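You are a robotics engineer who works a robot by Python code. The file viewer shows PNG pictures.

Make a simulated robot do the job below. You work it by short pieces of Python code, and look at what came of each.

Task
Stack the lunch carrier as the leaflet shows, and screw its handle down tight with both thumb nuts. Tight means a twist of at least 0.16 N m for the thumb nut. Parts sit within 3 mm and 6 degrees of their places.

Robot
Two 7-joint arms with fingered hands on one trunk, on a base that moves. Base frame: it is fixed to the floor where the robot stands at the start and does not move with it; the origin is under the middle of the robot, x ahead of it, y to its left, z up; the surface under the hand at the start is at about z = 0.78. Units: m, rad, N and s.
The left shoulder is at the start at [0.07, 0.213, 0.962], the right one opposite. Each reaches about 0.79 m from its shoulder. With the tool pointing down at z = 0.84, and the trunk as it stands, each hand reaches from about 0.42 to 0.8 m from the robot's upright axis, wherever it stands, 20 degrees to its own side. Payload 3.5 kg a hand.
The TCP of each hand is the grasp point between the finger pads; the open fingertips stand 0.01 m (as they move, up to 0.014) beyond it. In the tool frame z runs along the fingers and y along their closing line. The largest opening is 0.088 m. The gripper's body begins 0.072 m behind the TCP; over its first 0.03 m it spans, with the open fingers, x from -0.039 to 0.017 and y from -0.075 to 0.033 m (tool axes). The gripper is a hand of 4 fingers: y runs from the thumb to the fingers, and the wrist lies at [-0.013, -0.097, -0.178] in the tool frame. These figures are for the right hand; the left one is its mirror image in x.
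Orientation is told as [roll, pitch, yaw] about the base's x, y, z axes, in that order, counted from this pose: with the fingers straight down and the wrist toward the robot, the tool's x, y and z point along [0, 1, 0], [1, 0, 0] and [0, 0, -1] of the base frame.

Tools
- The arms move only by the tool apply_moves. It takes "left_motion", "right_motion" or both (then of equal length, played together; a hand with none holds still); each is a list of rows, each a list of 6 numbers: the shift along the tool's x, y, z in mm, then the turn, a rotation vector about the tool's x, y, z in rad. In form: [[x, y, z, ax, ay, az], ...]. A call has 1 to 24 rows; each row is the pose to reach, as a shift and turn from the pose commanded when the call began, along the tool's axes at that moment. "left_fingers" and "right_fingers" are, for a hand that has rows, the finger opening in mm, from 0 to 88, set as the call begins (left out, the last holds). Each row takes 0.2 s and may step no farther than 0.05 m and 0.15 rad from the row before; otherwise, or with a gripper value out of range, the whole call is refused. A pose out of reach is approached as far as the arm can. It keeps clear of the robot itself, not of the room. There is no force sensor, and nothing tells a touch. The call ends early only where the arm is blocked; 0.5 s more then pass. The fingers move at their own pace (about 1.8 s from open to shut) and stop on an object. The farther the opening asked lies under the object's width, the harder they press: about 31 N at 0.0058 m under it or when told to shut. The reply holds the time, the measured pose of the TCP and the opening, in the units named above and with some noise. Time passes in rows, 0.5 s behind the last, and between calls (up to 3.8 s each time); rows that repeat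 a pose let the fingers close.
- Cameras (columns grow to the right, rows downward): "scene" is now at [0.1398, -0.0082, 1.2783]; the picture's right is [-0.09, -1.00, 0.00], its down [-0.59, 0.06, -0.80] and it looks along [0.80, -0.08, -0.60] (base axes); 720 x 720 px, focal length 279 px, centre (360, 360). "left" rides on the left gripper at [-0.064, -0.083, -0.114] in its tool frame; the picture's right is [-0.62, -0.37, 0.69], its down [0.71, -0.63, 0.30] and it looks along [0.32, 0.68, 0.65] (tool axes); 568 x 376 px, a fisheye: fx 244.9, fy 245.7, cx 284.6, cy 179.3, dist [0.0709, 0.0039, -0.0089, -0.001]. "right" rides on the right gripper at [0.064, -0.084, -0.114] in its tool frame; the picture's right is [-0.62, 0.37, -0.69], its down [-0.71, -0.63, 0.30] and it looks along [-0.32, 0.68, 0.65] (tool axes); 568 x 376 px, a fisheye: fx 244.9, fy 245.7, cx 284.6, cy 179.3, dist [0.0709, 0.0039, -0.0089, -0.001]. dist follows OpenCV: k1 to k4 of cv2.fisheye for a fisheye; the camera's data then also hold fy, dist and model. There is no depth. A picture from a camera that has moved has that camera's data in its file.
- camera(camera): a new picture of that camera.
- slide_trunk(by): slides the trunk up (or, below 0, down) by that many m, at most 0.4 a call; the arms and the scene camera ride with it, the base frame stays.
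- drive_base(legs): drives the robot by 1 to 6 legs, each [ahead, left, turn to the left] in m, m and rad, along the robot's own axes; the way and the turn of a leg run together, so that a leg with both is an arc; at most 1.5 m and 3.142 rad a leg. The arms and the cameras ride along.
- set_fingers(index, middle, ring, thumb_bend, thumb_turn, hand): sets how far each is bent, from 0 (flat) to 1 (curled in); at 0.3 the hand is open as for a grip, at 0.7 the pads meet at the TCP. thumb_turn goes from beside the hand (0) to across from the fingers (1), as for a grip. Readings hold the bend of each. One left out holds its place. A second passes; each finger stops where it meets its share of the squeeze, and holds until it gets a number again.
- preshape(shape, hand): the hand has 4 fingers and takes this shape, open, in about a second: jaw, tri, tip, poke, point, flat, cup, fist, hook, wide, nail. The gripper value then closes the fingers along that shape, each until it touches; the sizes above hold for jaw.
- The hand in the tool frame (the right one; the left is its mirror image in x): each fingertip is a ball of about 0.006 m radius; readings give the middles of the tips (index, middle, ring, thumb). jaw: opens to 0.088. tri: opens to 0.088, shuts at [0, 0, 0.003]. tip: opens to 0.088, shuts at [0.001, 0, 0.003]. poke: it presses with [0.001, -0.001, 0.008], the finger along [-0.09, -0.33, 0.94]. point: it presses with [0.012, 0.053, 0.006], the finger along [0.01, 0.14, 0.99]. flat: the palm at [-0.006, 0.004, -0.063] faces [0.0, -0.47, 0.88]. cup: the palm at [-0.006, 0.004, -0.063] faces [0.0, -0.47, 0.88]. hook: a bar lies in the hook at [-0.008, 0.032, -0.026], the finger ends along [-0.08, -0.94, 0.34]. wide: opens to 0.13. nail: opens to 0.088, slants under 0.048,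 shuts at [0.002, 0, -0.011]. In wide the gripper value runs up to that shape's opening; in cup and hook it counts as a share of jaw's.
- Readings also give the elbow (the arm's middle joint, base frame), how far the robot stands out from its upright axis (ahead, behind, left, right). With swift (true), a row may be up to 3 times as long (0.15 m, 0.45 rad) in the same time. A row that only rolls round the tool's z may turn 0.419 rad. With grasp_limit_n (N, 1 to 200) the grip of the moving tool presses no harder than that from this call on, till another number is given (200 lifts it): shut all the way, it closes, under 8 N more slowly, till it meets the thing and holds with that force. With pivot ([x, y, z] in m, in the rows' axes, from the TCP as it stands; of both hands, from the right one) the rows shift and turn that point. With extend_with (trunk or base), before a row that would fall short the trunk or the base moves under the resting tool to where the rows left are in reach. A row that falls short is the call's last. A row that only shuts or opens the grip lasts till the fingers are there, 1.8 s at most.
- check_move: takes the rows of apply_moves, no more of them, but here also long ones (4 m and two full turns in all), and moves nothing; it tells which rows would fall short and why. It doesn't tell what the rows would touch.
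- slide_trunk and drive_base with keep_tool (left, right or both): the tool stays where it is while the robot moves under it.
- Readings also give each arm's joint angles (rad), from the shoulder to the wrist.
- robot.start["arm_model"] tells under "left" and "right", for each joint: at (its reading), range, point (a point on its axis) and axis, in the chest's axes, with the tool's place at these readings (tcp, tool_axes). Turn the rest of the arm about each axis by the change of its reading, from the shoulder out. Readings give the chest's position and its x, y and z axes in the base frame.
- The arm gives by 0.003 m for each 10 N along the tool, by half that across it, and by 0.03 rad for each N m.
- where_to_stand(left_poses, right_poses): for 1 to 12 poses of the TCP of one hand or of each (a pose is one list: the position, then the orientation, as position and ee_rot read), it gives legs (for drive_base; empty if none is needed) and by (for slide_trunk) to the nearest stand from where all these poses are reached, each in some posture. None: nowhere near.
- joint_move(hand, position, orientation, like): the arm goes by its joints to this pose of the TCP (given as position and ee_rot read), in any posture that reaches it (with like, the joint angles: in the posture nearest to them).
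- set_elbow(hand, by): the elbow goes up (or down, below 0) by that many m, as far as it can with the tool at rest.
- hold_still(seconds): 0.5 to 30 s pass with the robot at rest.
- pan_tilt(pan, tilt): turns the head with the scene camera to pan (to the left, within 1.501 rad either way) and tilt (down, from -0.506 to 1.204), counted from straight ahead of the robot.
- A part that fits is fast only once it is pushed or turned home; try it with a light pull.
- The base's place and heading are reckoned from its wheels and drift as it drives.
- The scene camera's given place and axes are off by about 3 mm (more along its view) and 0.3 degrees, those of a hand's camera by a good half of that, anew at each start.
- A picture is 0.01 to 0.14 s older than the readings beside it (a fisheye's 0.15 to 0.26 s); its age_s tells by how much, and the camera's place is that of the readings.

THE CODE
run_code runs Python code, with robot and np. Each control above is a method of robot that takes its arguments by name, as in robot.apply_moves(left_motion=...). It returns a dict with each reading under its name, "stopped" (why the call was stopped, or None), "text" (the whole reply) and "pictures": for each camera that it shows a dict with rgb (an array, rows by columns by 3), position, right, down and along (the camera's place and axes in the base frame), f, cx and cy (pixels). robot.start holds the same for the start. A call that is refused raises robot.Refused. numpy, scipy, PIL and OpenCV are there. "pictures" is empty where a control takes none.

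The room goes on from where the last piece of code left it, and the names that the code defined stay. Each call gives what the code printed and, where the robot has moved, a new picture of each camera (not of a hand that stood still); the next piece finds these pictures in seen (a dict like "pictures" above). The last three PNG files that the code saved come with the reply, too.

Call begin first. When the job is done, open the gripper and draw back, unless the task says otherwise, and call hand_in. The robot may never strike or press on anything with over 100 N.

Request:
begin()

```text
The code runs in /workdir/runs/start0.
time: 0.0
left_position: [0.4522, 0.1422, 1.029]
left_ee_rot: [0.0, 0.0, -0.001]
left_width: 0.0878
left_shape: jaw
left_bend: [0.3, 0.3, 0.3, 0.3, 0.97]
left_fingertips: [[-0.0048, 0.0502, 0.0021], [0.0091, 0.0501, 0.0025], [0.023, 0.0503, 0.0007], [0.0006, -0.0503, 0.0014]]
left_joint angles: [2.964, 0.422, 0.846, 1.885, 1.016, -0.527, -0.209]
left_elbow: [0.1404, 0.3146, 1.2338]
right_position: [0.5253, -0.2532, 1.0155]
right_ee_rot: [-0.001, 0.002, 0.0]
right_width: 0.0876
right_shape: jaw
right_bend: [0.3, 0.3, 0.3, 0.3, 0.97]
right_fingertips: [[0.0048, 0.0483, 0.0023], [-0.0101, 0.0498, 0.0026], [-0.0227, 0.0503, 0.0003], [-0.0002, -0.0498, 0.0008]]
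right_joint angles: [2.965, -0.098, -0.342, 1.703, -0.389, -0.62, 0.066]
right_elbow: [0.1493, -0.1978, 1.2484]
trunk travel left (down, up): [-0.525, 0.315]
robot x, y, heading: [0.0027, -0.0024, 0.003]
stands out: [0.59, 0.265, 0.386, 0.311]
chest position: [0.0032, 0.0005, 0.9613]
chest axes: [[1.0, 0.0, -0.0023], [0.0, 1.0, 0.0], [0.0023, 0.0, 1.0]]
head pan, tilt: [-0.094, 0.637]
at 0 s; pictures: scene, right, left
```

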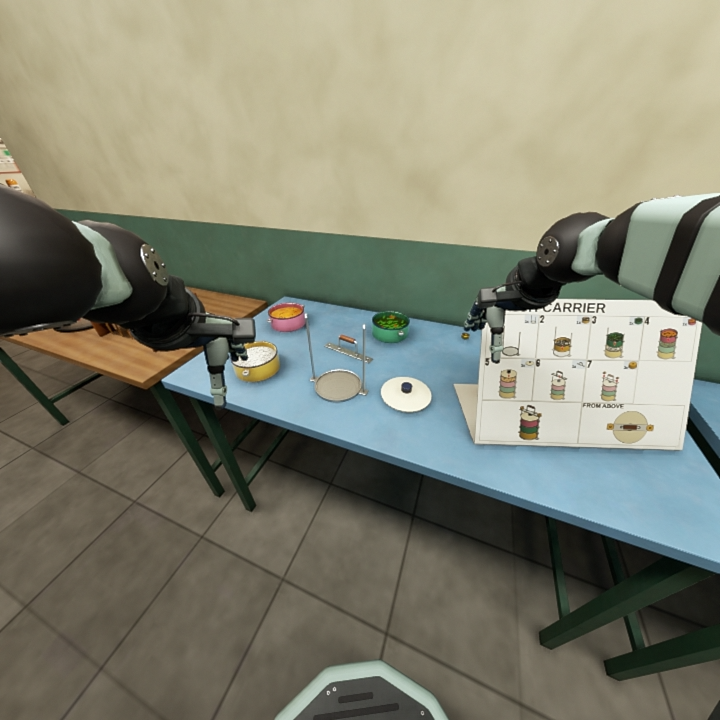

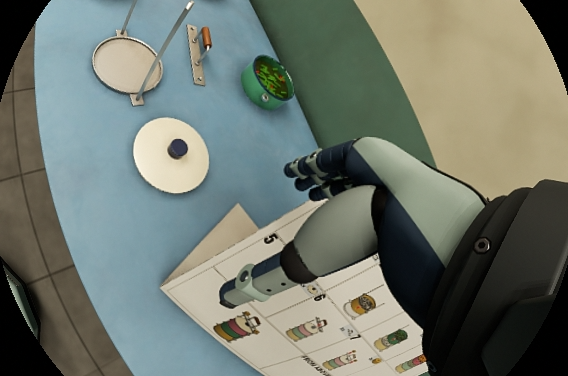

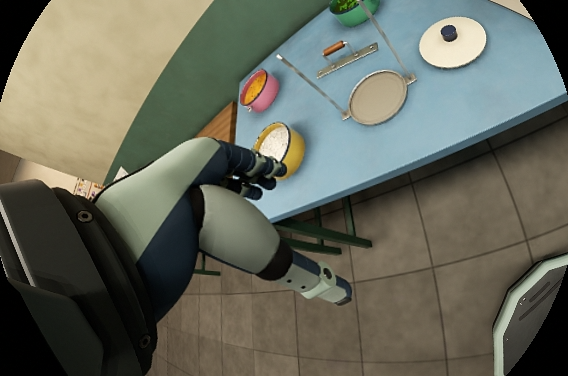

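```python
from PIL import Image
import cv2, json
print(robot.start.keys())
for k,v in robot.start.items():
    if k not in ('pictures','text'): print(k, v)
P=robot.start['pictures']
for k,v in P.items():
    print(k,{a:(b if a!='rgb' else b.shape) for a,b in v.items()})
def crop(img,x0,y0,x1,y1,s,name):
    im=Image.fromarray(img[y0:y1,x0:x1]).resize((int((x1-x0)*s),int((y1-y0)*s)),Image.LANCZOS); im.save(name)
crop(P['scene']['rgb'],450,280,710,470,4.5,'a.png')
crop(P['scene']['rgb'],210,280,490,430,4.5,'b.png')
```

```text
dict_keys(['stopped', 'text', 'time', 'left_position', 'left_ee_rot', 'left_width', 'left_shape', 'left_bend', 'left_fingertips', 'left_joint angles', 'left_elbow', 'right_position', 'right_ee_rot', 'right_width', 'right_shape', 'right_bend', 'right_fingertips', 'right_joint angles', 'right_elbow', 'trunk travel left (down, up)', 'robot x, y, heading', 'stands out', 'chest position', 'chest axes', 'head pan, tilt', 'pictures', 'arm_model'])
stopped None
time 0.0
left_position [0.4522, 0.1422, 1.029]
left_ee_rot [0.0, 0.0, -0.001]
left_width 0.0878
left_shape jaw
left_bend [0.3, 0.3, 0.3, 0.3, 0.97]
left_fingertips [[-0.0048, 0.0502, 0.0021], [0.0091, 0.0501, 0.0025], [0.023, 0.0503, 0.0007], [0.0006, -0.0503, 0.0014]]
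left_joint angles [2.964, 0.422, 0.846, 1.885, 1.016, -0.527, -0.209]
left_elbow [0.1404, 0.3146, 1.2338]
right_position [0.5253, -0.2532, 1.0155]
right_ee_rot [-0.001, 0.002, 0.0]
right_width 0.0876
right_shape jaw
right_bend [0.3, 0.3, 0.3, 0.3, 0.97]
right_fingertips [[0.0048, 0.0483, 0.0023], [-0.0101, 0.0498, 0.0026], [-0.0227, 0.0503, 0.0003], [-0.0002, -0.0498, 0.0008]]
right_joint angles [2.965, -0.098, -0.342, 1.703, -0.389, -0.62, 0.066]
right_elbow [0.1493, -0.1978, 1.2484]
trunk travel left (down, up) [-0.525, 0.315]
robot x, y, heading [0.0027, -0.0024, 0.003]
stands out [0.59, 0.265, 0.386, 0.311]
chest position [0.0032, 0.0005, 0.9613]
chest axes [[1.0, 0.0, -0.0023], [0.0, 1.0, 0.0], [0.0023, 0.0, 1.0]]
head pan, tilt [-0.094, 0.637]
arm_model {'left': {'at': [2.96392, 0.42307, 0.84683, 1.88548, 1.01578, -0.52639, -0.20857], 'range': [[-1.15192, 2.96706], [-0.40143, 2.56563], [-2.56563, 2.56563], [0.03491, 2.51327], [-1.46608, 1.46608], [-2.00713, 2.00713], [-3.00197, 3.00197]], 'point': [[0.0678, 0.1454, 0.0003], [0.0678, 0.2128, 0.0003], [0.0819, 0.2492, 0.0798], [0.1351, 0.3142, 0.2707], [0.2836, 0.1473, 0.275], [0.3498, 0.1548, 0.2467], [0.383, 0.1548, 0.2029]], 'axis': [[0.0, -1.0, 0.0], [-0.9847, 0.0, 0.1744], [-0.159, -0.4106, -0.8979], [0.6903, 0.604, -0.3984], [0.3697, 0.179, 0.9118], [0.1649, -0.9783, 0.1252], [-0.6049, 0.0, 0.7963]], 'slides': [False, False, False, False, False, False, False], 'tcp': [0.4473, 0.1422, 0.0692], 'tool_axes': [[0.0, 1.0, 0.0001], [1.0, 0.0, 0.0039], [0.0039, 0.0001, -1.0]]}, 'right': {'at': [2.96444, -0.09844, -0.34174, 1.70344, -0.38938, -0.62029, 0.06562], 'range': [[-1.15192, 2.96706], [-0.40143, 2.56563], [-2.56563, 2.56563], [0.03491, 2.51327], [-1.46608, 1.46608], [-2.00713, 2.00713], [-3.00197, 3.00197]], 'point':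 [[0.0678, -0.1454, 0.0003], [0.0678, -0.2129, 0.0003], [0.0831, -0.2042, 0.0871], [0.1459, -0.1936, 0.2857], [0.3544, -0.2682, 0.2557], [0.4233, -0.2654, 0.2342], [0.4566, -0.2654, 0.1904]], 'axis': [[0.0, -1.0, 0.0], [0.9848, 0.0, -0.1739], [0.1731, 0.0983, 0.98], [0.314, 0.9376, -0.1495], [-0.2951, -0.0533, -0.954], [0.0521, -0.9979, 0.0397], [0.6047, -0.0001, -0.7964]], 'slides': [False, False, False, False, False, False, False], 'tcp': [0.5209, -0.2529, 0.0567], 'tool_axes': [[0.0002, 1.0, 0.0], [1.0, -0.0002, 0.0037], [0.0037, 0.0, -1.0]]}}
scene {'position': array([ 0.1398, -0.0082,  1.2783]), 'right': array([-9.470e-02, -9.955e-01,  3.000e-04]), 'down': array([-0.5935,  0.0562, -0.8029]), 'along': array([ 0.7993, -0.0762, -0.5961]), 'f': 279.1, 'cx': 360.0, 'cy': 360.0, 'age_s': 0.084, 'rgb': (720, 720, 3)}
right {'position': array([ 0.4402, -0.1883,  1.1301]), 'right': array([ 0.3698, -0.6204,  0.6916]), 'down': array([-0.6327, -0.7132, -0.3016]), 'along': array([ 0.6804, -0.3261, -0.6563]), 'f': 244.9, 'cx': 284.6, 'cy': 179.3, 'fy': 245.7, 'dist': array([ 0.0709,  0.0039, -0.0089, -0.001 ]), 'model': 'fisheye', 'age_s': 0.217, 'rgb': (376, 568, 3)}
left {'position': array([0.3691, 0.0787, 1.1446]), 'right': array([-0.3678, -0.62  , -0.6931]), 'down': array([-0.6311,  0.7138, -0.3037]), 'along': array([ 0.6831,  0.3256, -0.6538]), 'f': 244.9, 'cx': 284.6, 'cy': 179.3, 'fy': 245.7, 'dist': array([ 0.0709,  0.0039, -0.0089, -0.001 ]), 'model': 'fisheye', 'age_s': 0.224, 'rgb': (376, 568, 3)}
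at 0 s; pictures: a.png, b.png
```

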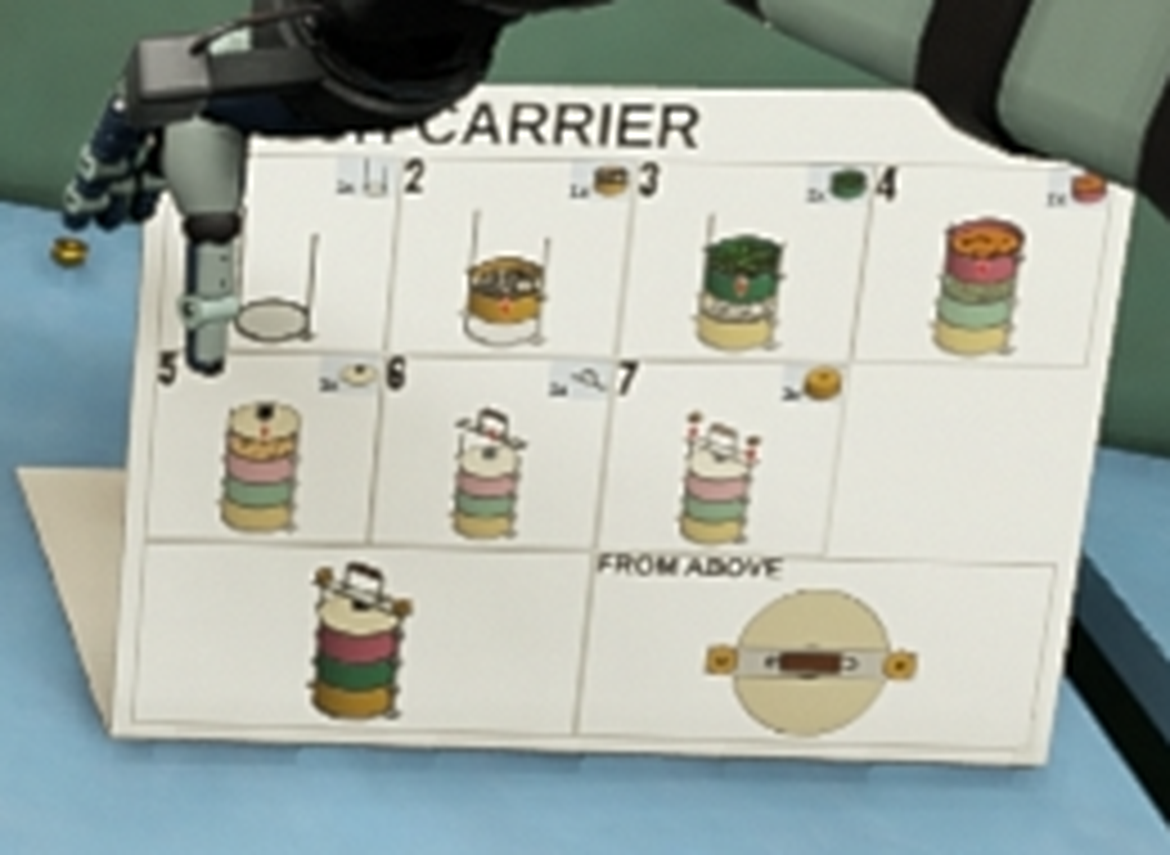

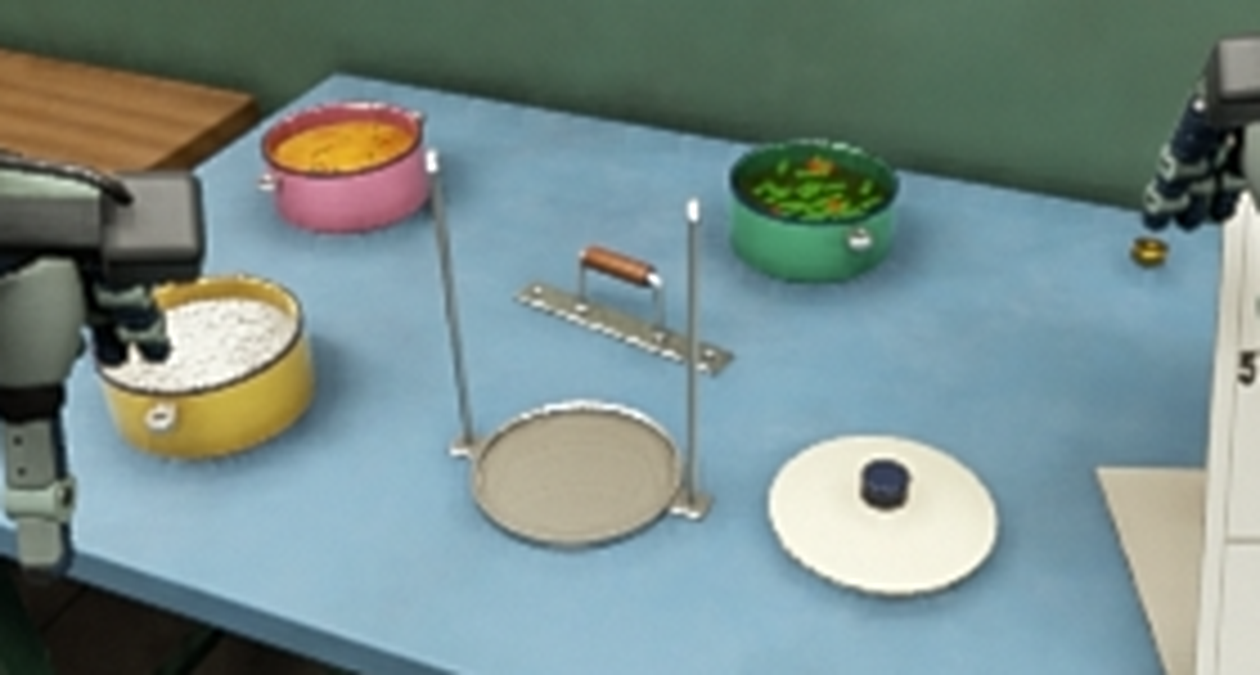

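```python
from scipy.spatial.transform import Rotation as Rot
from scipy.optimize import least_squares
np.set_printoptions(precision=4,suppress=True,linewidth=150)
R0=np.array([[0,1,0],[1,0,0],[0,0,-1.]]).T
def Rof(rpy): return Rot.from_euler('xyz',rpy).as_matrix()@R0
def rpyof(R): return Rot.from_matrix(R@R0.T).as_euler('xyz')
def camR(c): 
    M=np.array([c['right'],c['down'],c['along']],float).T
    u,s,vt=np.linalg.svd(M); return u@vt
def ray(c,u,v):
    if c.get('model')=='fisheye':
        x=(u-c['cx'])/c['f']; y=(v-c['cy'])/c['fy']; rd=np.hypot(x,y); th=rd; k=c['dist']
        for _ in range(20):
            f=th*(1+k[0]*th**2+k[1]*th**4+k[2]*th**6+k[3]*th**8)-rd
            df=1+3*k[0]*th**2+5*k[1]*th**4+7*k[2]*th**6+9*k[3]*th**8
            th-=f/df
        d=np.array([np.sin(th)*x/max(rd,1e-9),np.sin(th)*y/max(rd,1e-9),np.cos(th)])
    else:
        d=np.array([(u-c['cx'])/c['f'],(v-c['cy'])/c['f'],1.]); d/=np.linalg.norm(d)
    return camR(c)@d
def proj(c,p):
    p=np.asarray(p,float); q=(p.reshape(-1,3)-np.array(c['position']))@camR(c)
    if c.get('model')=='fisheye':
        r=np.hypot(q[:,0],q[:,1]); th=np.arctan2(r,q[:,2]); k=c['dist']
        rd=th*(1+k[0]*th**2+k[1]*th**4+k[2]*th**6+k[3]*th**8)
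        o=np.c_[c['cx']+c['f']*rd*q[:,0]/np.maximum(r,1e-9), c['cy']+c['fy']*rd*q[:,1]/np.maximum(r,1e-9)]
    else:
        o=np.c_[c['cx']+c['f']*q[:,0]/q[:,2], c['cy']+c['f']*q[:,1]/q[:,2]]
    return o[0] if p.ndim==1 else o
def onz(c,u,v,z):
    d=ray(c,u,v); p=np.array(c['position']); return p+d*(z-p[2])/d[2]
def tri(obs):
    A=np.zeros((3,3)); b=np.zeros(3)
    for c,u,v in obs:
        d=ray(c,u,v); M=np.eye(3)-np.outer(d,d); A+=M; b+=M@np.array(c['position'])
    p=np.linalg.solve(A,b)
    return p,[np.round(proj(c,p)-[u,v],1).tolist() for c,u,v in obs]
S=P['scene']
def b2(u,v): return (210+u/4.5-0.5, 280+v/4.5-0.5)
for n,(u,v,z) in dict(base=(577,475,.785),rodL=(468,447,.785),rodR=(692,505,.785),lid=(884,515,.785),yellow=(205,340,.83),pink=(345,140,.83),green=(815,180,.83),nut=(1150,252,.785),h1=(538,292,.783),h2=(708,356,.783)).items():
    print(n,onz(S,*b2(u,v),z))
for u,v in [(163,381),(285,296),(719,572),(476,443),(682,449),(455,385)]: print(onz(S,u,v,.78))
print('knob',tri([(S,*b2(884,478)),(P['right'],178,149),(P['left'],449,31)]))
print('rodR foot',tri([(S,*b2(692,505)),(P['right'],138,98),(P['left'],412,78)]))
print('rodL foot',tri([(S,*b2(468,447)),(P['right'],122,33),(P['left'],347,114)]))
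print('rodL top',tri([(S,*b2(432,152)),(P['left'],278,56)]))
print('rodR top',tri([(S,*b2(693,202)),(P['right'],191,2)]))
```

```text
base [ 0.6961 -0.0021  0.785 ]
rodL [0.7277 0.0627 0.785 ]
rodR [ 0.6642 -0.0667  0.785 ]
lid [ 0.6458 -0.1741  0.785 ]
yellow [0.791  0.2207 0.83  ]
pink [1.0572 0.1667 0.83  ]
green [ 0.9577 -0.1891  0.83  ]
nut [ 0.9055 -0.4361  0.785 ]
h1 [0.8972 0.0197 0.783 ]
h2 [ 0.8089 -0.0926  0.783 ]
[0.7631 0.4703 0.78  ]
[1.3016 0.2075 0.78  ]
[ 0.2335 -0.5513  0.78  ]
[ 0.4881 -0.2907  0.78  ]
[ 0.4328 -0.7142  0.78  ]
[ 0.6724 -0.3141  0.78  ]
knob (array([ 0.6445, -0.1701,  0.8136]), [[-0.3, 0.3], [1.4, -1.6], [1.6, 0.4]])
rodR foot (array([ 0.6632, -0.0656,  0.7882]), [[-0.4, -0.6], [-0.2, 1.0], [0.2, 0.2]])
rodL foot (array([0.7274, 0.0624, 0.7872]), [[0.0, -0.5], [0.1, 0.0], [0.5, 0.6]])
rodL top (array([0.7479, 0.0639, 0.9721]), [[0.0, 0.0], [-0.0, -0.0]])
rodR top (array([ 0.6617, -0.0656,  0.9826]), [[0.1, 0.3], [0.5, -0.5]])
at 0 s; pictures: none, as the robot has not moved
```

```python
def show(r,keys=None):
    for k in ('stopped','time','left_position','left_ee_rot','left_width','right_position','right_ee_rot','right_width','robot x, y, heading','chest position'):
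        print(k,r.get(k),end='; ')
    print()
r=robot.slide_trunk(by=0.15); show(r)
r=robot.pan_tilt(pan=-0.3,tilt=0.7); 
print(r['text'])
```

```text
stopped None; time 2.3; left_position [0.4518, 0.1421, 1.1783]; left_ee_rot [0.001, 0.003, 0.001]; left_width 0.0878; right_position [0.5261, -0.2523, 1.1655]; right_ee_rot [-0.001, 0.004, 0.0]; right_width 0.0876; robot x, y, heading [0.0027, -0.0024, 0.003]; chest position [0.0035, 0.0004, 1.1114]; 
time: 3.5
left_position: [0.4524, 0.1441, 1.1792]
left_ee_rot: [0.001, 0.001, 0.001]
left_width: 0.0878
left_shape: jaw
left_bend: [0.3, 0.3, 0.3, 0.3, 0.97]
left_fingertips: [[-0.0048, 0.0502, 0.0021], [0.0091, 0.0501, 0.0025], [0.023, 0.0503, 0.0007], [0.0006, -0.0503, 0.0014]]
left_joint angles: [2.967, 0.422, 0.845, 1.883, 1.014, -0.531, -0.211]
left_elbow: [0.1341, 0.3142, 1.3793]
right_position: [0.5251, -0.2534, 1.1651]
right_ee_rot: [-0.001, 0.002, 0.0]
right_width: 0.0876
right_shape: jaw
right_bend: [0.3, 0.3, 0.3, 0.3, 0.97]
right_fingertips: [[0.0048, 0.0483, 0.0023], [-0.0101, 0.0498, 0.0026], [-0.0227, 0.0503, 0.0003], [-0.0002, -0.0498, 0.0008]]
right_joint angles: [2.965, -0.098, -0.342, 1.7, -0.389, -0.625, 0.066]
right_elbow: [0.1494, -0.193, 1.3954]
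trunk travel left (down, up): [-0.675, 0.165]
robot x, y, heading: [0.0027, -0.0024, 0.003]
stands out: [0.59, 0.265, 0.386, 0.311]
chest position: [0.0033, 0.0004, 1.1115]
chest axes: [[1.0, 0.0, -0.0023], [0.0, 1.0, -0.0001], [0.0023, 0.0001, 1.0]]
head pan, tilt: [-0.3, 0.702]
at 3 s; pictures: scene, right, left
```

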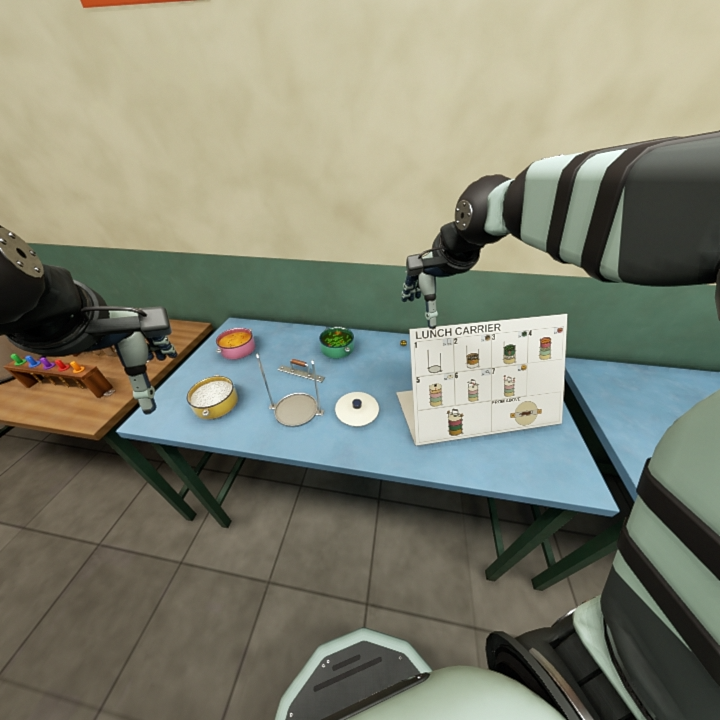

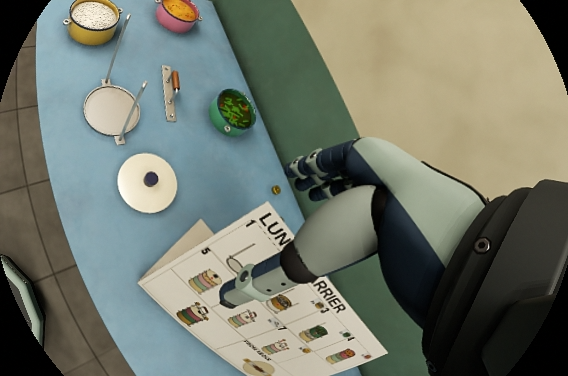

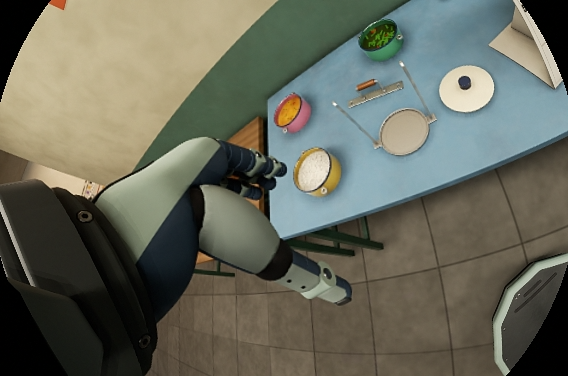

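```python
S2=seen['scene']; Rr=seen['right']
print(tri([(S2,410,329),(Rr,268,201)]), tri([(S2,568,314),(Rr,387,352),(S,703,320)]), tri([(S2,568,314),(Rr,387,352)]))
print(tri([(S2,416,445),(Rr,138,281),(S,476,443)]))
print('base front',[onz(S2,365,628,z) for z in (0,.1,.2,.3)], tri([(S2,365,628),(S,372,660)]))
print('legs',onz(S2,225,525,0),onz(S2,492,578,0),onz(S2,190,518,0))
print('table',[onz(S2,u,v,.78) for u,v in [(116,431),(618,511),(229,318),(565,357)]])
```

```text
(array([ 0.6327, -0.3013,  1.0467]), [[-1.2, -0.1], [0.8, 2.0]]) (array([ 0.605 , -0.7902,  1.0039]), [[2.4, 4.2], [-1.9, -2.0], [1.5, -6.8]]) (array([ 0.5886, -0.7454,  1.0324]), [[-0.4, 0.8], [1.0, -0.1]])
(array([ 0.485 , -0.284 ,  0.7852]), [[-0.7, -0.5], [1.0, 2.8], [-1.8, -0.1]])
base front [array([ 0.2686, -0.0867,  0.    ]), array([ 0.2592, -0.0824,  0.1   ]), array([ 0.2497, -0.078 ,  0.2   ]), array([ 0.2403, -0.0737,  0.3   ])] (array([ 0.1602, -0.0264,  1.1172]), [[-13.2, 11.3], [27.6, -14.7]])
legs [0.7899 0.4272 0.    ] [ 0.2565 -0.6302  0.    ] [0.8707 0.5868 0.    ]
table [array([0.7672, 0.4772, 0.78  ]), array([ 0.2082, -0.6346,  0.78  ]), array([1.2926, 0.2095, 0.78  ]), array([ 0.6564, -0.96  ,  0.78  ])]
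at 3 s; pictures: none, as the robot has not moved
```

```python
r=robot.drive_base(legs=[[0.24,0.21,0],[0,0,-0.475]]); show(r)
r=robot.pan_tilt(pan=0,tilt=0.85)
```

```text
stopped None; time 7.2; left_position [0.7112, 0.1471, 1.1787]; left_ee_rot [0.0, 0.001, -0.455]; left_width 0.0878; right_position [0.6027, -0.24, 1.1658]; right_ee_rot [0.0, 0.0, -0.455]; right_width 0.0876; robot x, y, heading [0.2369, 0.2163, -0.456]; chest position [0.2431, 0.2171, 1.11];
at 8 s; pictures: scene, right, left
```

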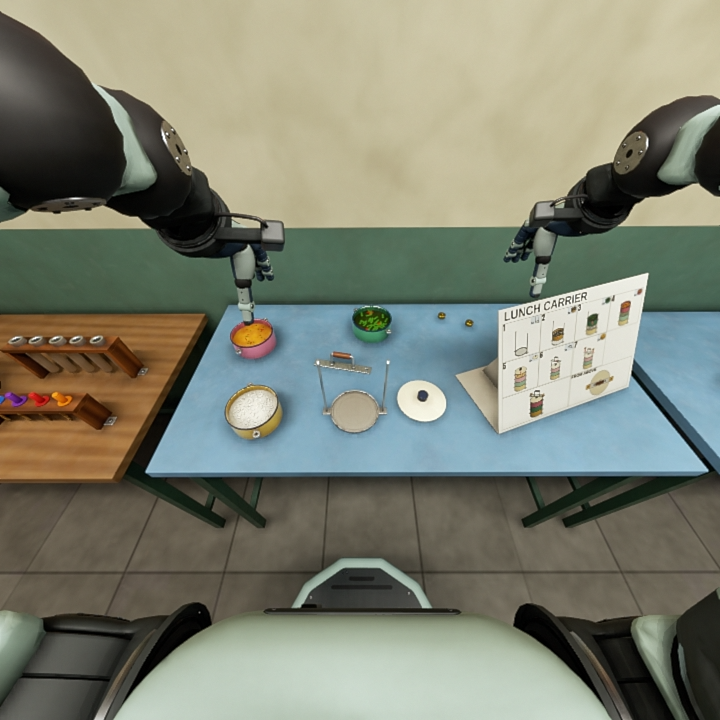

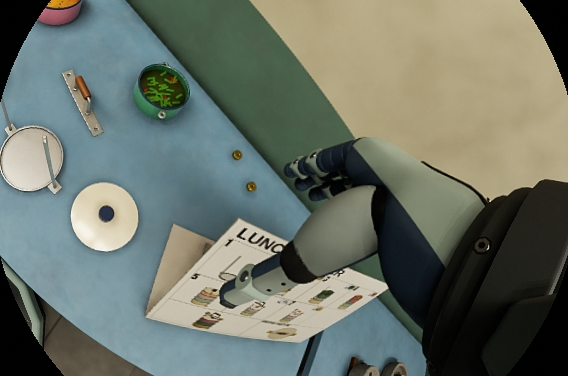

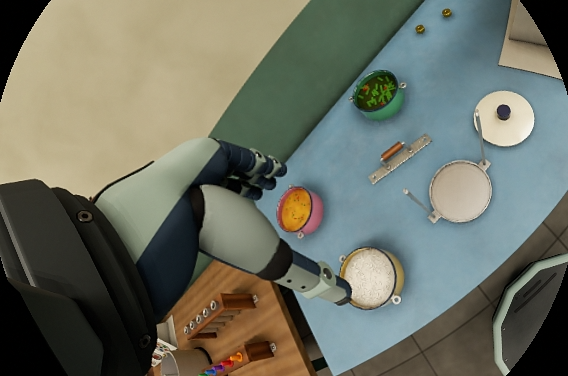

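```python
HW=-0.456; OW=np.array([0.2369,0.2163,0])
RW=Rot.from_euler('z',HW).as_matrix()
def toW(p): return RW.T@(np.asarray(p,float)-OW)
def toB(p): return RW@np.asarray(p,float)+OW
def camW(c):
    d=dict(c); d['position']=toW(c['position'])
    for k in ('right','down','along'): d[k]=RW.T@np.array(c[k],float)
    return d
last={}
def upd(r):
    global last
    last=r; return r
def pose(h,r=None):
    r=r or last
    return toW(r[h+'_position']), RW.T@Rof(r[h+'_ee_rot'])
def st(h=None):
    for hh in ([h] if h else ['left','right']):
        p,R=pose(hh); print(hh,p,'rpy deg',np.round(np.degrees(rpyof(R)),2),'w',last[hh+'_width'],'q',last[hh+'_joint angles'])
    print('t',last['time'],'stopped',last['stopped'],'chest',toW(last['chest position']))
def Rd(roll=0,pitch=0,yaw=0): return Rof(np.radians([roll,pitch,yaw]))
cmd={}
def sync(h=None,n=3):
    rs=[upd(robot.hold_still(seconds=0.5)) for _ in range(n)]
    for hh in ([h] if h else ['left','right']):
        ps=[pose(hh,r) for r in rs]
        cmd[hh]=(np.mean([a for a,b in ps],0), Rot.from_matrix([b for a,b in ps]).mean().as_matrix())
def interp(p0,Ra,p1,Rb,v,w):
    rv=Rot.from_matrix(Ra.T@Rb).as_rotvec()
    n=int(max(1,np.ceil(np.linalg.norm(p1-p0)/v),np.ceil(np.linalg.norm(rv)/w)))
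    return [(p0+(p1-p0)*(i/n), Ra@Rot.from_rotvec(rv*i/n).as_matrix()) for i in range(1,n+1)]
def rows(h,poses,base=None):
    p0,Ra=base or cmd[h]
    return [[float(x) for x in np.r_[1000*Ra.T@(p-p0),Rot.from_matrix(Ra.T@R).as_rotvec()]] for p,R in poses]
def play(h,poses,fingers=None,**kw):
    for i in range(0,len(poses),24):
        ch=poses[i:i+24]; a={h+'_motion':rows(h,ch)}
        if fingers is not None and i==0: a[h+'_fingers']=fingers
        r=upd(robot.apply_moves(**a,**kw))
        cmd[h]=ch[-1]
        p,R=pose(h); e=np.linalg.norm(p-ch[-1][0]); ea=np.linalg.norm(Rot.from_matrix(R.T@ch[-1][1]).as_rotvec())
        if r['stopped'] or e>0.01 or ea>0.06:
            print('!! stopped',r['stopped'],'err',p-ch[-1][0],ea); print(r['text'][:400]); sync(h,2); raise RuntimeError('move fell short')
    return r
def go(h,p=None,R=None,d=None,v=0.03,w=0.12,fingers=None,**kw):
    p0,Ra=cmd[h]
    p1=np.array(p,float) if p is not None else p0.copy()
    if d is not None: p1=p1+np.array(d,float)
    return play(h,interp(p0,Ra,p1,Ra if R is None else R,v,w),fingers,**kw)
def chk(h,poses):
    r=robot.check_move(**{h+'_motion':rows(h,poses)}); return r['text']
pics=[]
def snap(c):
    r=robot.camera(camera=c); pc=camW(r['pictures'][c]); pc['name']=c
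    if c+'_position' in r: pc['tool']=pose(c,r)
    pics.append(pc); pc['id']=len(pics)-1
    return pc
sync(); st()
r=robot.camera(camera='scene'); print(r.keys())
s=snap('scene'); l=snap('left'); rr=snap('right')
for n,obs in dict(knob=[(s,423,395),(l,503,111),(rr,106,213)],nut1=[(s,442,316),(l,420,29),(rr,237,155)],nut2=[(s,469,323),(l,447,12),(rr,251,187)],
  rodLtop=[(s,317,362),(l,406,191)],rodRtop=[(s,387,362),(l,477,111),(rr,44,137)],green=[(s,371,318),(l,376,90),(rr,163,85)],pink=[(s,252,333),(l,296,209)],yellow=[(s,252,407),(l,368,279)],leafTL=[(s,499,309),(rr,241,218)]).items():
    print(n,tri(obs))
print([onz(s,u,v,.78) for u,v in [(146,472),(708,472),(228,304)]])
```

```text
left [0.4563 0.1463 1.1787] rpy deg [0.   0.06 0.06] w 0.0878 q [2.967, 0.421, 0.845, 1.881, 1.014, -0.532, -0.209]
right [ 0.5294 -0.249   1.1657] rpy deg [0.   0.06 0.  ] w 0.0876 q [2.965, -0.098, -0.342, 1.7, -0.389, -0.627, 0.066]
t 9.9 stopped None chest [0.0053 0.003  1.11  ]
dict_keys(['stopped', 'text', 'taken', 'pictures'])
knob (array([ 0.5414, -0.1546,  0.8112]), [[-1.5, -0.9], [1.7, 0.6], [1.4, 0.6]])
nut1 (array([ 0.8782, -0.2715,  0.7911]), [[-1.5, -0.6], [1.3, 0.2], [1.0, 0.6]])
nut2 (array([ 0.8377, -0.354 ,  0.7949]), [[-1.0, -0.5], [1.3, 0.6], [1.1, 0.1]])
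rodLtop (array([0.5162, 0.0932, 0.9668]), [[0.1, -0.1], [-0.1, 0.2]])
rodRtop (array([ 0.5103, -0.0509,  0.9784]), [[-0.5, -1.5], [1.4, 1.8], [0.8, 1.1]])
green (array([ 0.8018, -0.0294,  0.8457]), [[-0.3, -0.4], [0.6, 0.3], [0.3, 0.1]])
pink (array([0.7535, 0.3313, 0.8256]), [[0.1, 0.0], [-0.0, 0.0]])
yellow (array([0.494 , 0.2662, 0.8252]), [[-0.4, -0.0], [0.3, -0.3]])
leafTL (array([ 0.5864, -0.2766,  1.0515]), [[-1.0, -0.3], [0.5, 1.6]])
[array([0.3546, 0.4778, 0.78  ]), array([ 0.3561, -0.7685,  0.78  ]), array([0.9545, 0.4834, 0.78  ])]
at 10 s; pictures: scene
```

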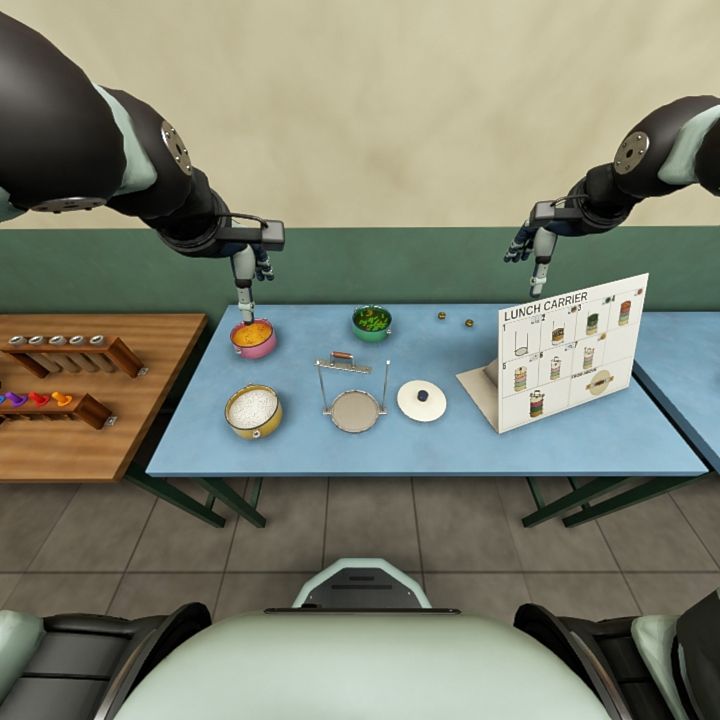

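```python
AM=robot.start['arm_model']
def fk(h,q,allp=False):
    m=AM[h]; R=np.eye(3); t=np.zeros(3); pts=[]
    for i in range(7):
        a=np.array(m['axis'][i]); a=a/np.linalg.norm(a); p=np.array(m['point'][i])
        pts.append(R@p+t)
        Ri=Rot.from_rotvec(a*(q[i]-m['at'][i])).as_matrix()
        t=t+R@(p-Ri@p); R=R@Ri
    out=(R@np.array(m['tcp'])+t, R@np.array(m['tool_axes']).T)
    return out+(np.array(pts),) if allp else out
def chestW(r=None):
    r=r or last
    return toW(r['chest position']), RW.T@np.array(r['chest axes']).T
def ik(h,p,R,q0=None,chest=None,reg=0.003):
    cp,cR=chest or chestW()
    pl=cR.T@(np.array(p)-cp); Rl=cR.T@R
    lo,hi=np.array(AM[h]['range']).T
    q0=np.clip(np.array(last[h+'_joint angles'] if q0 is None else q0,float),lo+1e-3,hi-1e-3)
    def f(q):
        a,b=fk(h,q); return np.r_[a-pl,0.2*Rot.from_matrix(Rl.T@b).as_rotvec(),reg*(q-q0)]
    s=least_squares(f,q0,bounds=(lo,hi),max_nfev=60)
    return s.x, np.linalg.norm(s.fun[:6])
for h in ('left','right'):
    cp,cR=chestW(); a,b=fk(h,last[h+'_joint angles']); print(cp+cR@a,pose(h)[0], rpyof(cR@b))
    print(fk(h,AM[h]['at'],True)[2])
cp,cR=chestW()
for cz in (0.96,1.11,1.25):
  for dx in (0,0.12):
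    ch=(np.array([cp[0]+dx,cp[1],cz]),cR)
    for h,p in (('left',[0.51,0.093,0.99]),('right',[0.51,-0.05,0.99]),('left',[0.51,0.02,0.82])):
        ok=[]
        for sg in (1,-1):
            q=None; lim=None
            for y in range(0,181,10):
                q,e=ik(h,p,Rd(yaw=sg*y),q,ch)
                if y==0: q,e=ik(h,p,Rd(),q,ch)
                if e>0.001: break
                lim=sg*y
            ok.append(lim)
        print(cz,dx,h,p,ok)
```

```text
[0.4524 0.1456 1.1798] [0.4563 0.1463 1.1787] [-0.002  -0.0015  0.002 ]
[[0.0678 0.1454 0.0003]
 [0.0678 0.2128 0.0003]
 [0.0819 0.2492 0.0798]
 [0.1351 0.3142 0.2707]
 [0.2836 0.1473 0.275 ]
 [0.3498 0.1548 0.2467]
 [0.383  0.1548 0.2029]]
[ 0.5263 -0.2494  1.1664] [ 0.5294 -0.249   1.1657] [-0.0009  0.0015  0.0007]
[[ 0.0678 -0.1454  0.0003]
 [ 0.0678 -0.2129  0.0003]
 [ 0.0831 -0.2042  0.0871]
 [ 0.1459 -0.1936  0.2857]
 [ 0.3544 -0.2682  0.2557]
 [ 0.4233 -0.2654  0.2342]
 [ 0.4566 -0.2654  0.1904]]
0.96 0 left [0.51, 0.093, 0.99] [60, -140]
0.96 0 right [0.51, -0.05, 0.99] [140, -50]
0.96 0 left [0.51, 0.02, 0.82] [60, -180]
0.96 0.12 left [0.51, 0.093, 0.99] [80, -180]
0.96 0.12 right [0.51, -0.05, 0.99] [None, None]
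0.96 0.12 left [0.51, 0.02, 0.82] [80, -180]
1.11 0 left [0.51, 0.093, 0.99] [80, -180]
1.11 0 right [0.51, -0.05, 0.99] [180, -70]
1.11 0 left [0.51, 0.02, 0.82] [60, -180]
1.11 0.12 left [0.51, 0.093, 0.99] [180, -180]
1.11 0.12 right [0.51, -0.05, 0.99] [180, -100]
1.11 0.12 left [0.51, 0.02, 0.82] [60, -180]
1.25 0 left [0.51, 0.093, 0.99] [90, -180]
1.25 0 right [0.51, -0.05, 0.99] [180, -70]
1.25 0 left [0.51, 0.02, 0.82] [100, -130]
1.25 0.12 left [0.51, 0.093, 0.99] [180, -180]
1.25 0.12 right [0.51, -0.05, 0.99] [180, -180]
1.25 0.12 left [0.51, 0.02, 0.82] [50, -180]
at 10 s; pictures: none, as the robot has not moved
```

```python
def save(pc,name,s=2.0,box=None,marks=None,grid=None):
    img=pc['rgb']; x0,y0,x1,y1=box or (0,0,img.shape[1],img.shape[0])
    x0=max(0,int(x0));y0=max(0,int(y0));x1=min(img.shape[1],int(x1));y1=min(img.shape[0],int(y1))
    im=cv2.resize(img[y0:y1,x0:x1],None,fx=s,fy=s,interpolation=cv2.INTER_CUBIC).copy()
    T=lambda u,v:(int(round(((u-x0+0.5)*s-0.5)*16)),int(round(((v-y0+0.5)*s-0.5)*16)))
    if grid:
        for u in range((x0//grid+1)*grid,x1,grid):
            X=T(u,0)[0]//16; cv2.line(im,(X,0),(X,8),(255,255,0),1); cv2.putText(im,str(u),(X-12,20),0,0.4,(255,255,0),1,cv2.LINE_AA)
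        for v in range((y0//grid+1)*grid,y1,grid):
            Y=T(0,v)[1]//16; cv2.line(im,(0,Y),(8,Y),(255,255,0),1); cv2.putText(im,str(v),(10,Y+4),0,0.4,(255,255,0),1,cv2.LINE_AA)
    if marks is not None:
        for m in marks:
            m=np.asarray(m,float)
            uv=proj(pc,m) if m.shape[-1]==3 else m
            for u,v in uv.reshape(-1,2):
                if abs(u)<5000 and abs(v)<5000: cv2.circle(im,T(u,v),20,(255,0,255),-1,cv2.LINE_AA,4)
    if name: Image.fromarray(im).save(name)
    return im
go('left',[0.50,0.19,1.02]); st('left')
a1=snap('left'); save(a1,'a.png',2.5,grid=50)
go('left',[0.50,0.24,0.92]); st('left')
a2=snap('left'); save(a2,'b.png',2.5,grid=50)
```

```text
left [0.5003 0.1909 1.02  ] rpy deg [0.   0.17 0.06] w 0.0878 q [2.564, 0.644, 0.843, 2.079, 0.995, -0.007, -0.236]
t 11.5 stopped None chest [0.0079 0.0028 1.1096]
left [0.4999 0.2416 0.9206] rpy deg [-0.06  0.06 -0.  ] w 0.0878 q [2.379, 0.813, 0.695, 2.131, 0.846, 0.272, -0.408]
t 12.8 stopped None chest [0.0079 0.0033 1.1095]
at 13 s; pictures: scene, left, a.png, b.png
```

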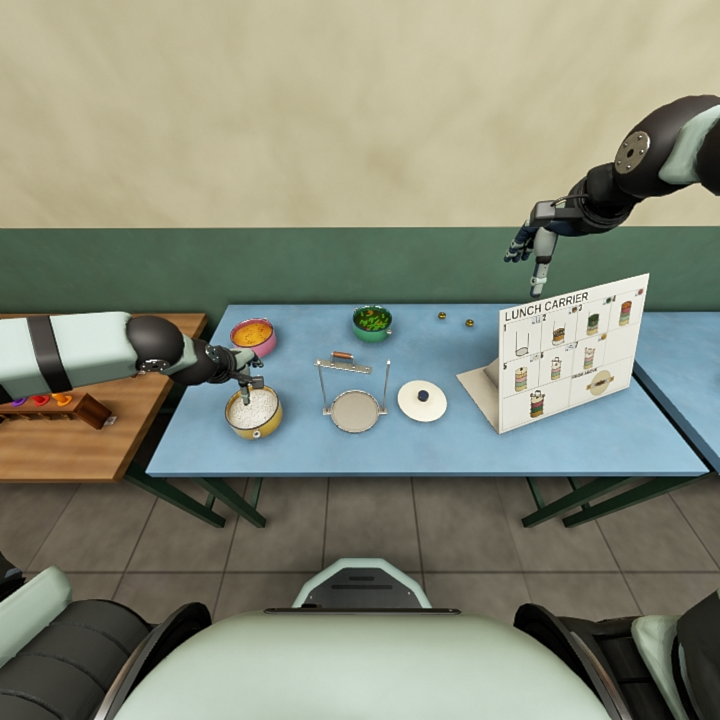

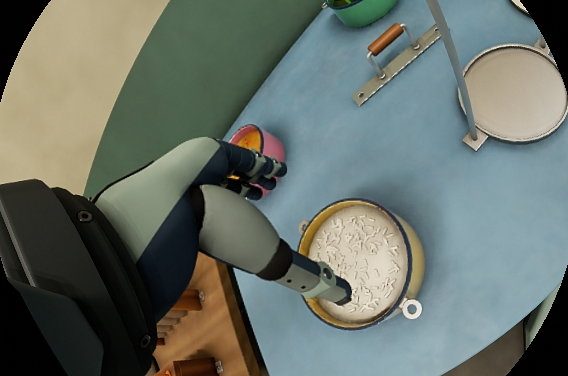

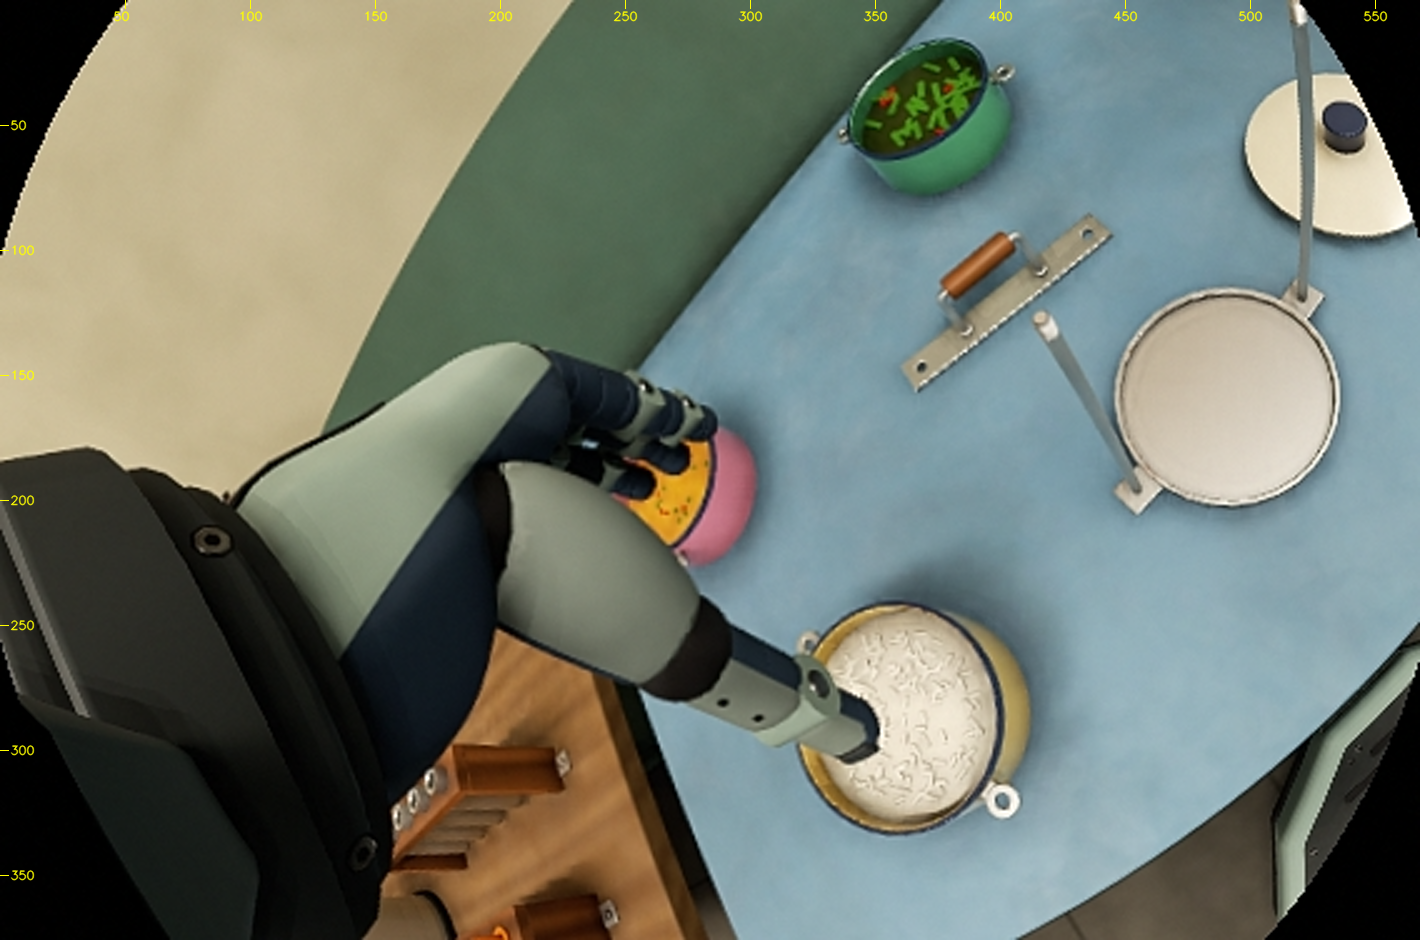

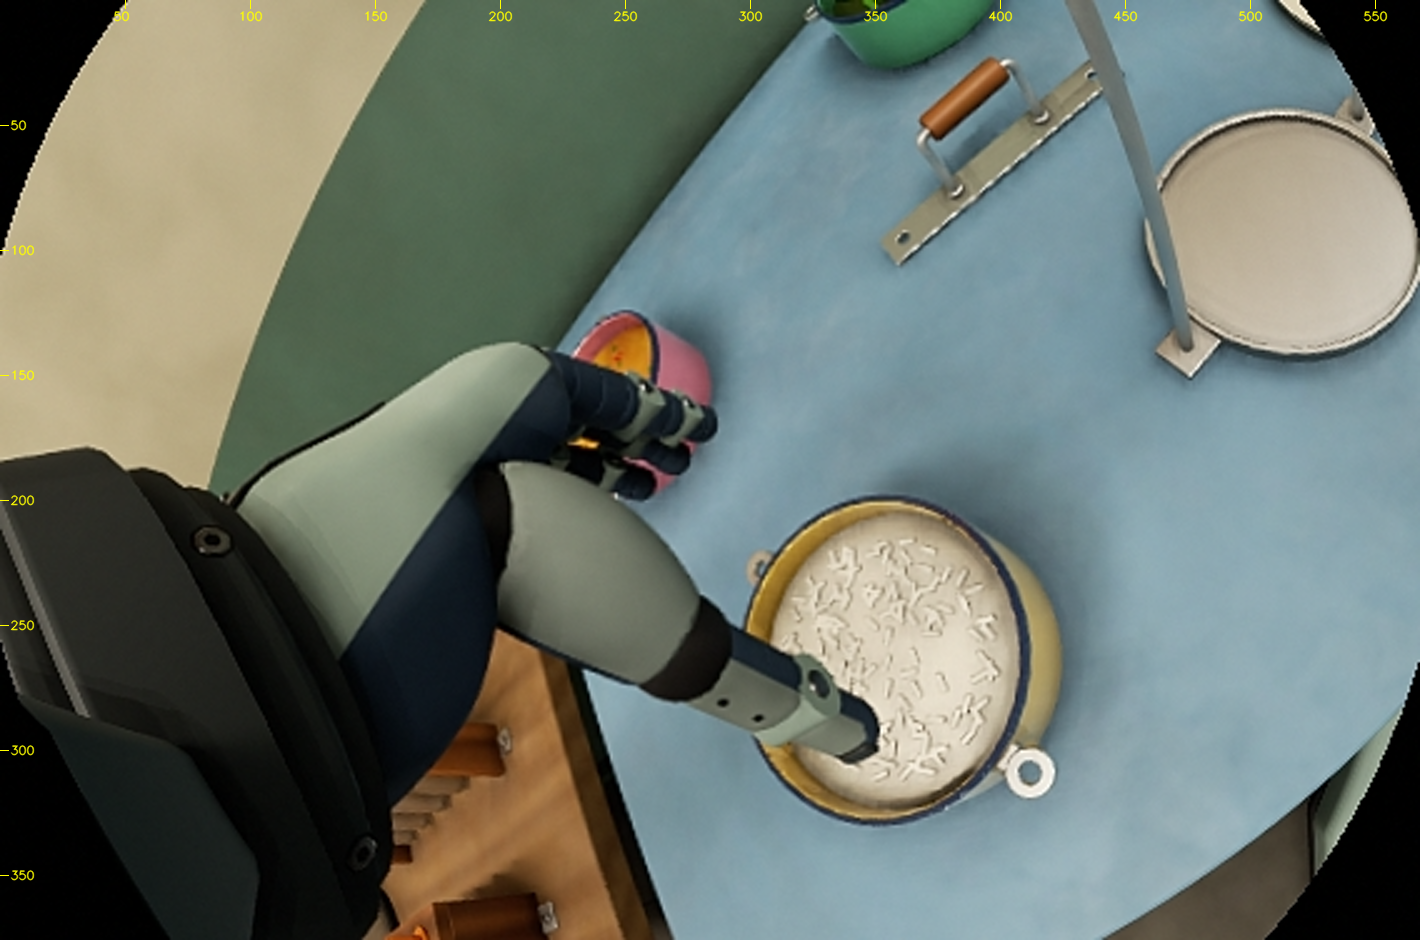

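```python
def snap(c,n=4):
    L=[camW(robot.camera(camera=c)['pictures'][c]) for _ in range(n)]
    pc=dict(L[-1]); pc['name']=c
    pc['rgb']=np.clip(np.mean([x['rgb'].astype(float) for x in L],0)+0.5,0,255).astype(np.uint8)
    pc['position']=np.mean([x['position'] for x in L],0); pc['sd']=np.std([x['position'] for x in L],0)
    M=Rot.from_matrix([camR(x) for x in L]).mean().as_matrix()
    pc['right'],pc['down'],pc['along']=M.T
    if c in cmd: pc['cmd']=cmd[c]
    pc['raw']=(pc['position'].copy(),M.copy())
    pics.append(pc); pc['id']=len(pics)-1
    return pc
def wait(s=0.5): return upd(robot.hold_still(seconds=s))
def tile(ims,name,cols=2):
    H=max(i.shape[0] for i in ims); Wd=max(i.shape[1] for i in ims); rws=(len(ims)+cols-1)//cols
    out=np.zeros((H*rws,Wd*cols,3),np.uint8)
    for k,i in enumerate(ims): out[(k//cols)*H:(k//cols)*H+i.shape[0],(k%cols)*Wd:(k%cols)*Wd+i.shape[1]]=i
    Image.fromarray(out).save(name)
VL=[]
wait(); VL.append(snap('left'))
go('left',[0.50,0.24,1.03])
for p,rp in [([0.50,0.17,1.03],(0,0,0)),([0.50,0.12,1.04],(0,0,40)),([0.56,0.16,1.03],(0,0,-40)),([0.62,0.12,1.03],(0,0,-80)),([0.58,0.14,1.04],(0,15,0)),([0.56,0.2,1.04],(-20,-15,0))]:
    go('left',p,Rd(*rp)); wait(); VL.append(snap('left')); print(VL[-1]['sd'],last['time'])
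st('left')
tile([save(v,None,1.25) for v in VL[1:]],'a.png',2)
```

```text
[0. 0. 0.] 17.5
[0. 0. 0.] 20.4
[0. 0. 0.] 23.8
[0. 0. 0.] 26.0
[0. 0. 0.] 29.4
[0. 0. 0.] 31.6
left [0.5577 0.2002 1.0401] rpy deg [-20.17 -14.78   0.11] w 0.0878 q [2.538, 0.916, 0.707, 2.028, 0.548, 0.154, -0.44]
t 31.6 stopped None chest [0.0066 0.0022 1.1108]
at 32 s; pictures: scene, left, a.png
```

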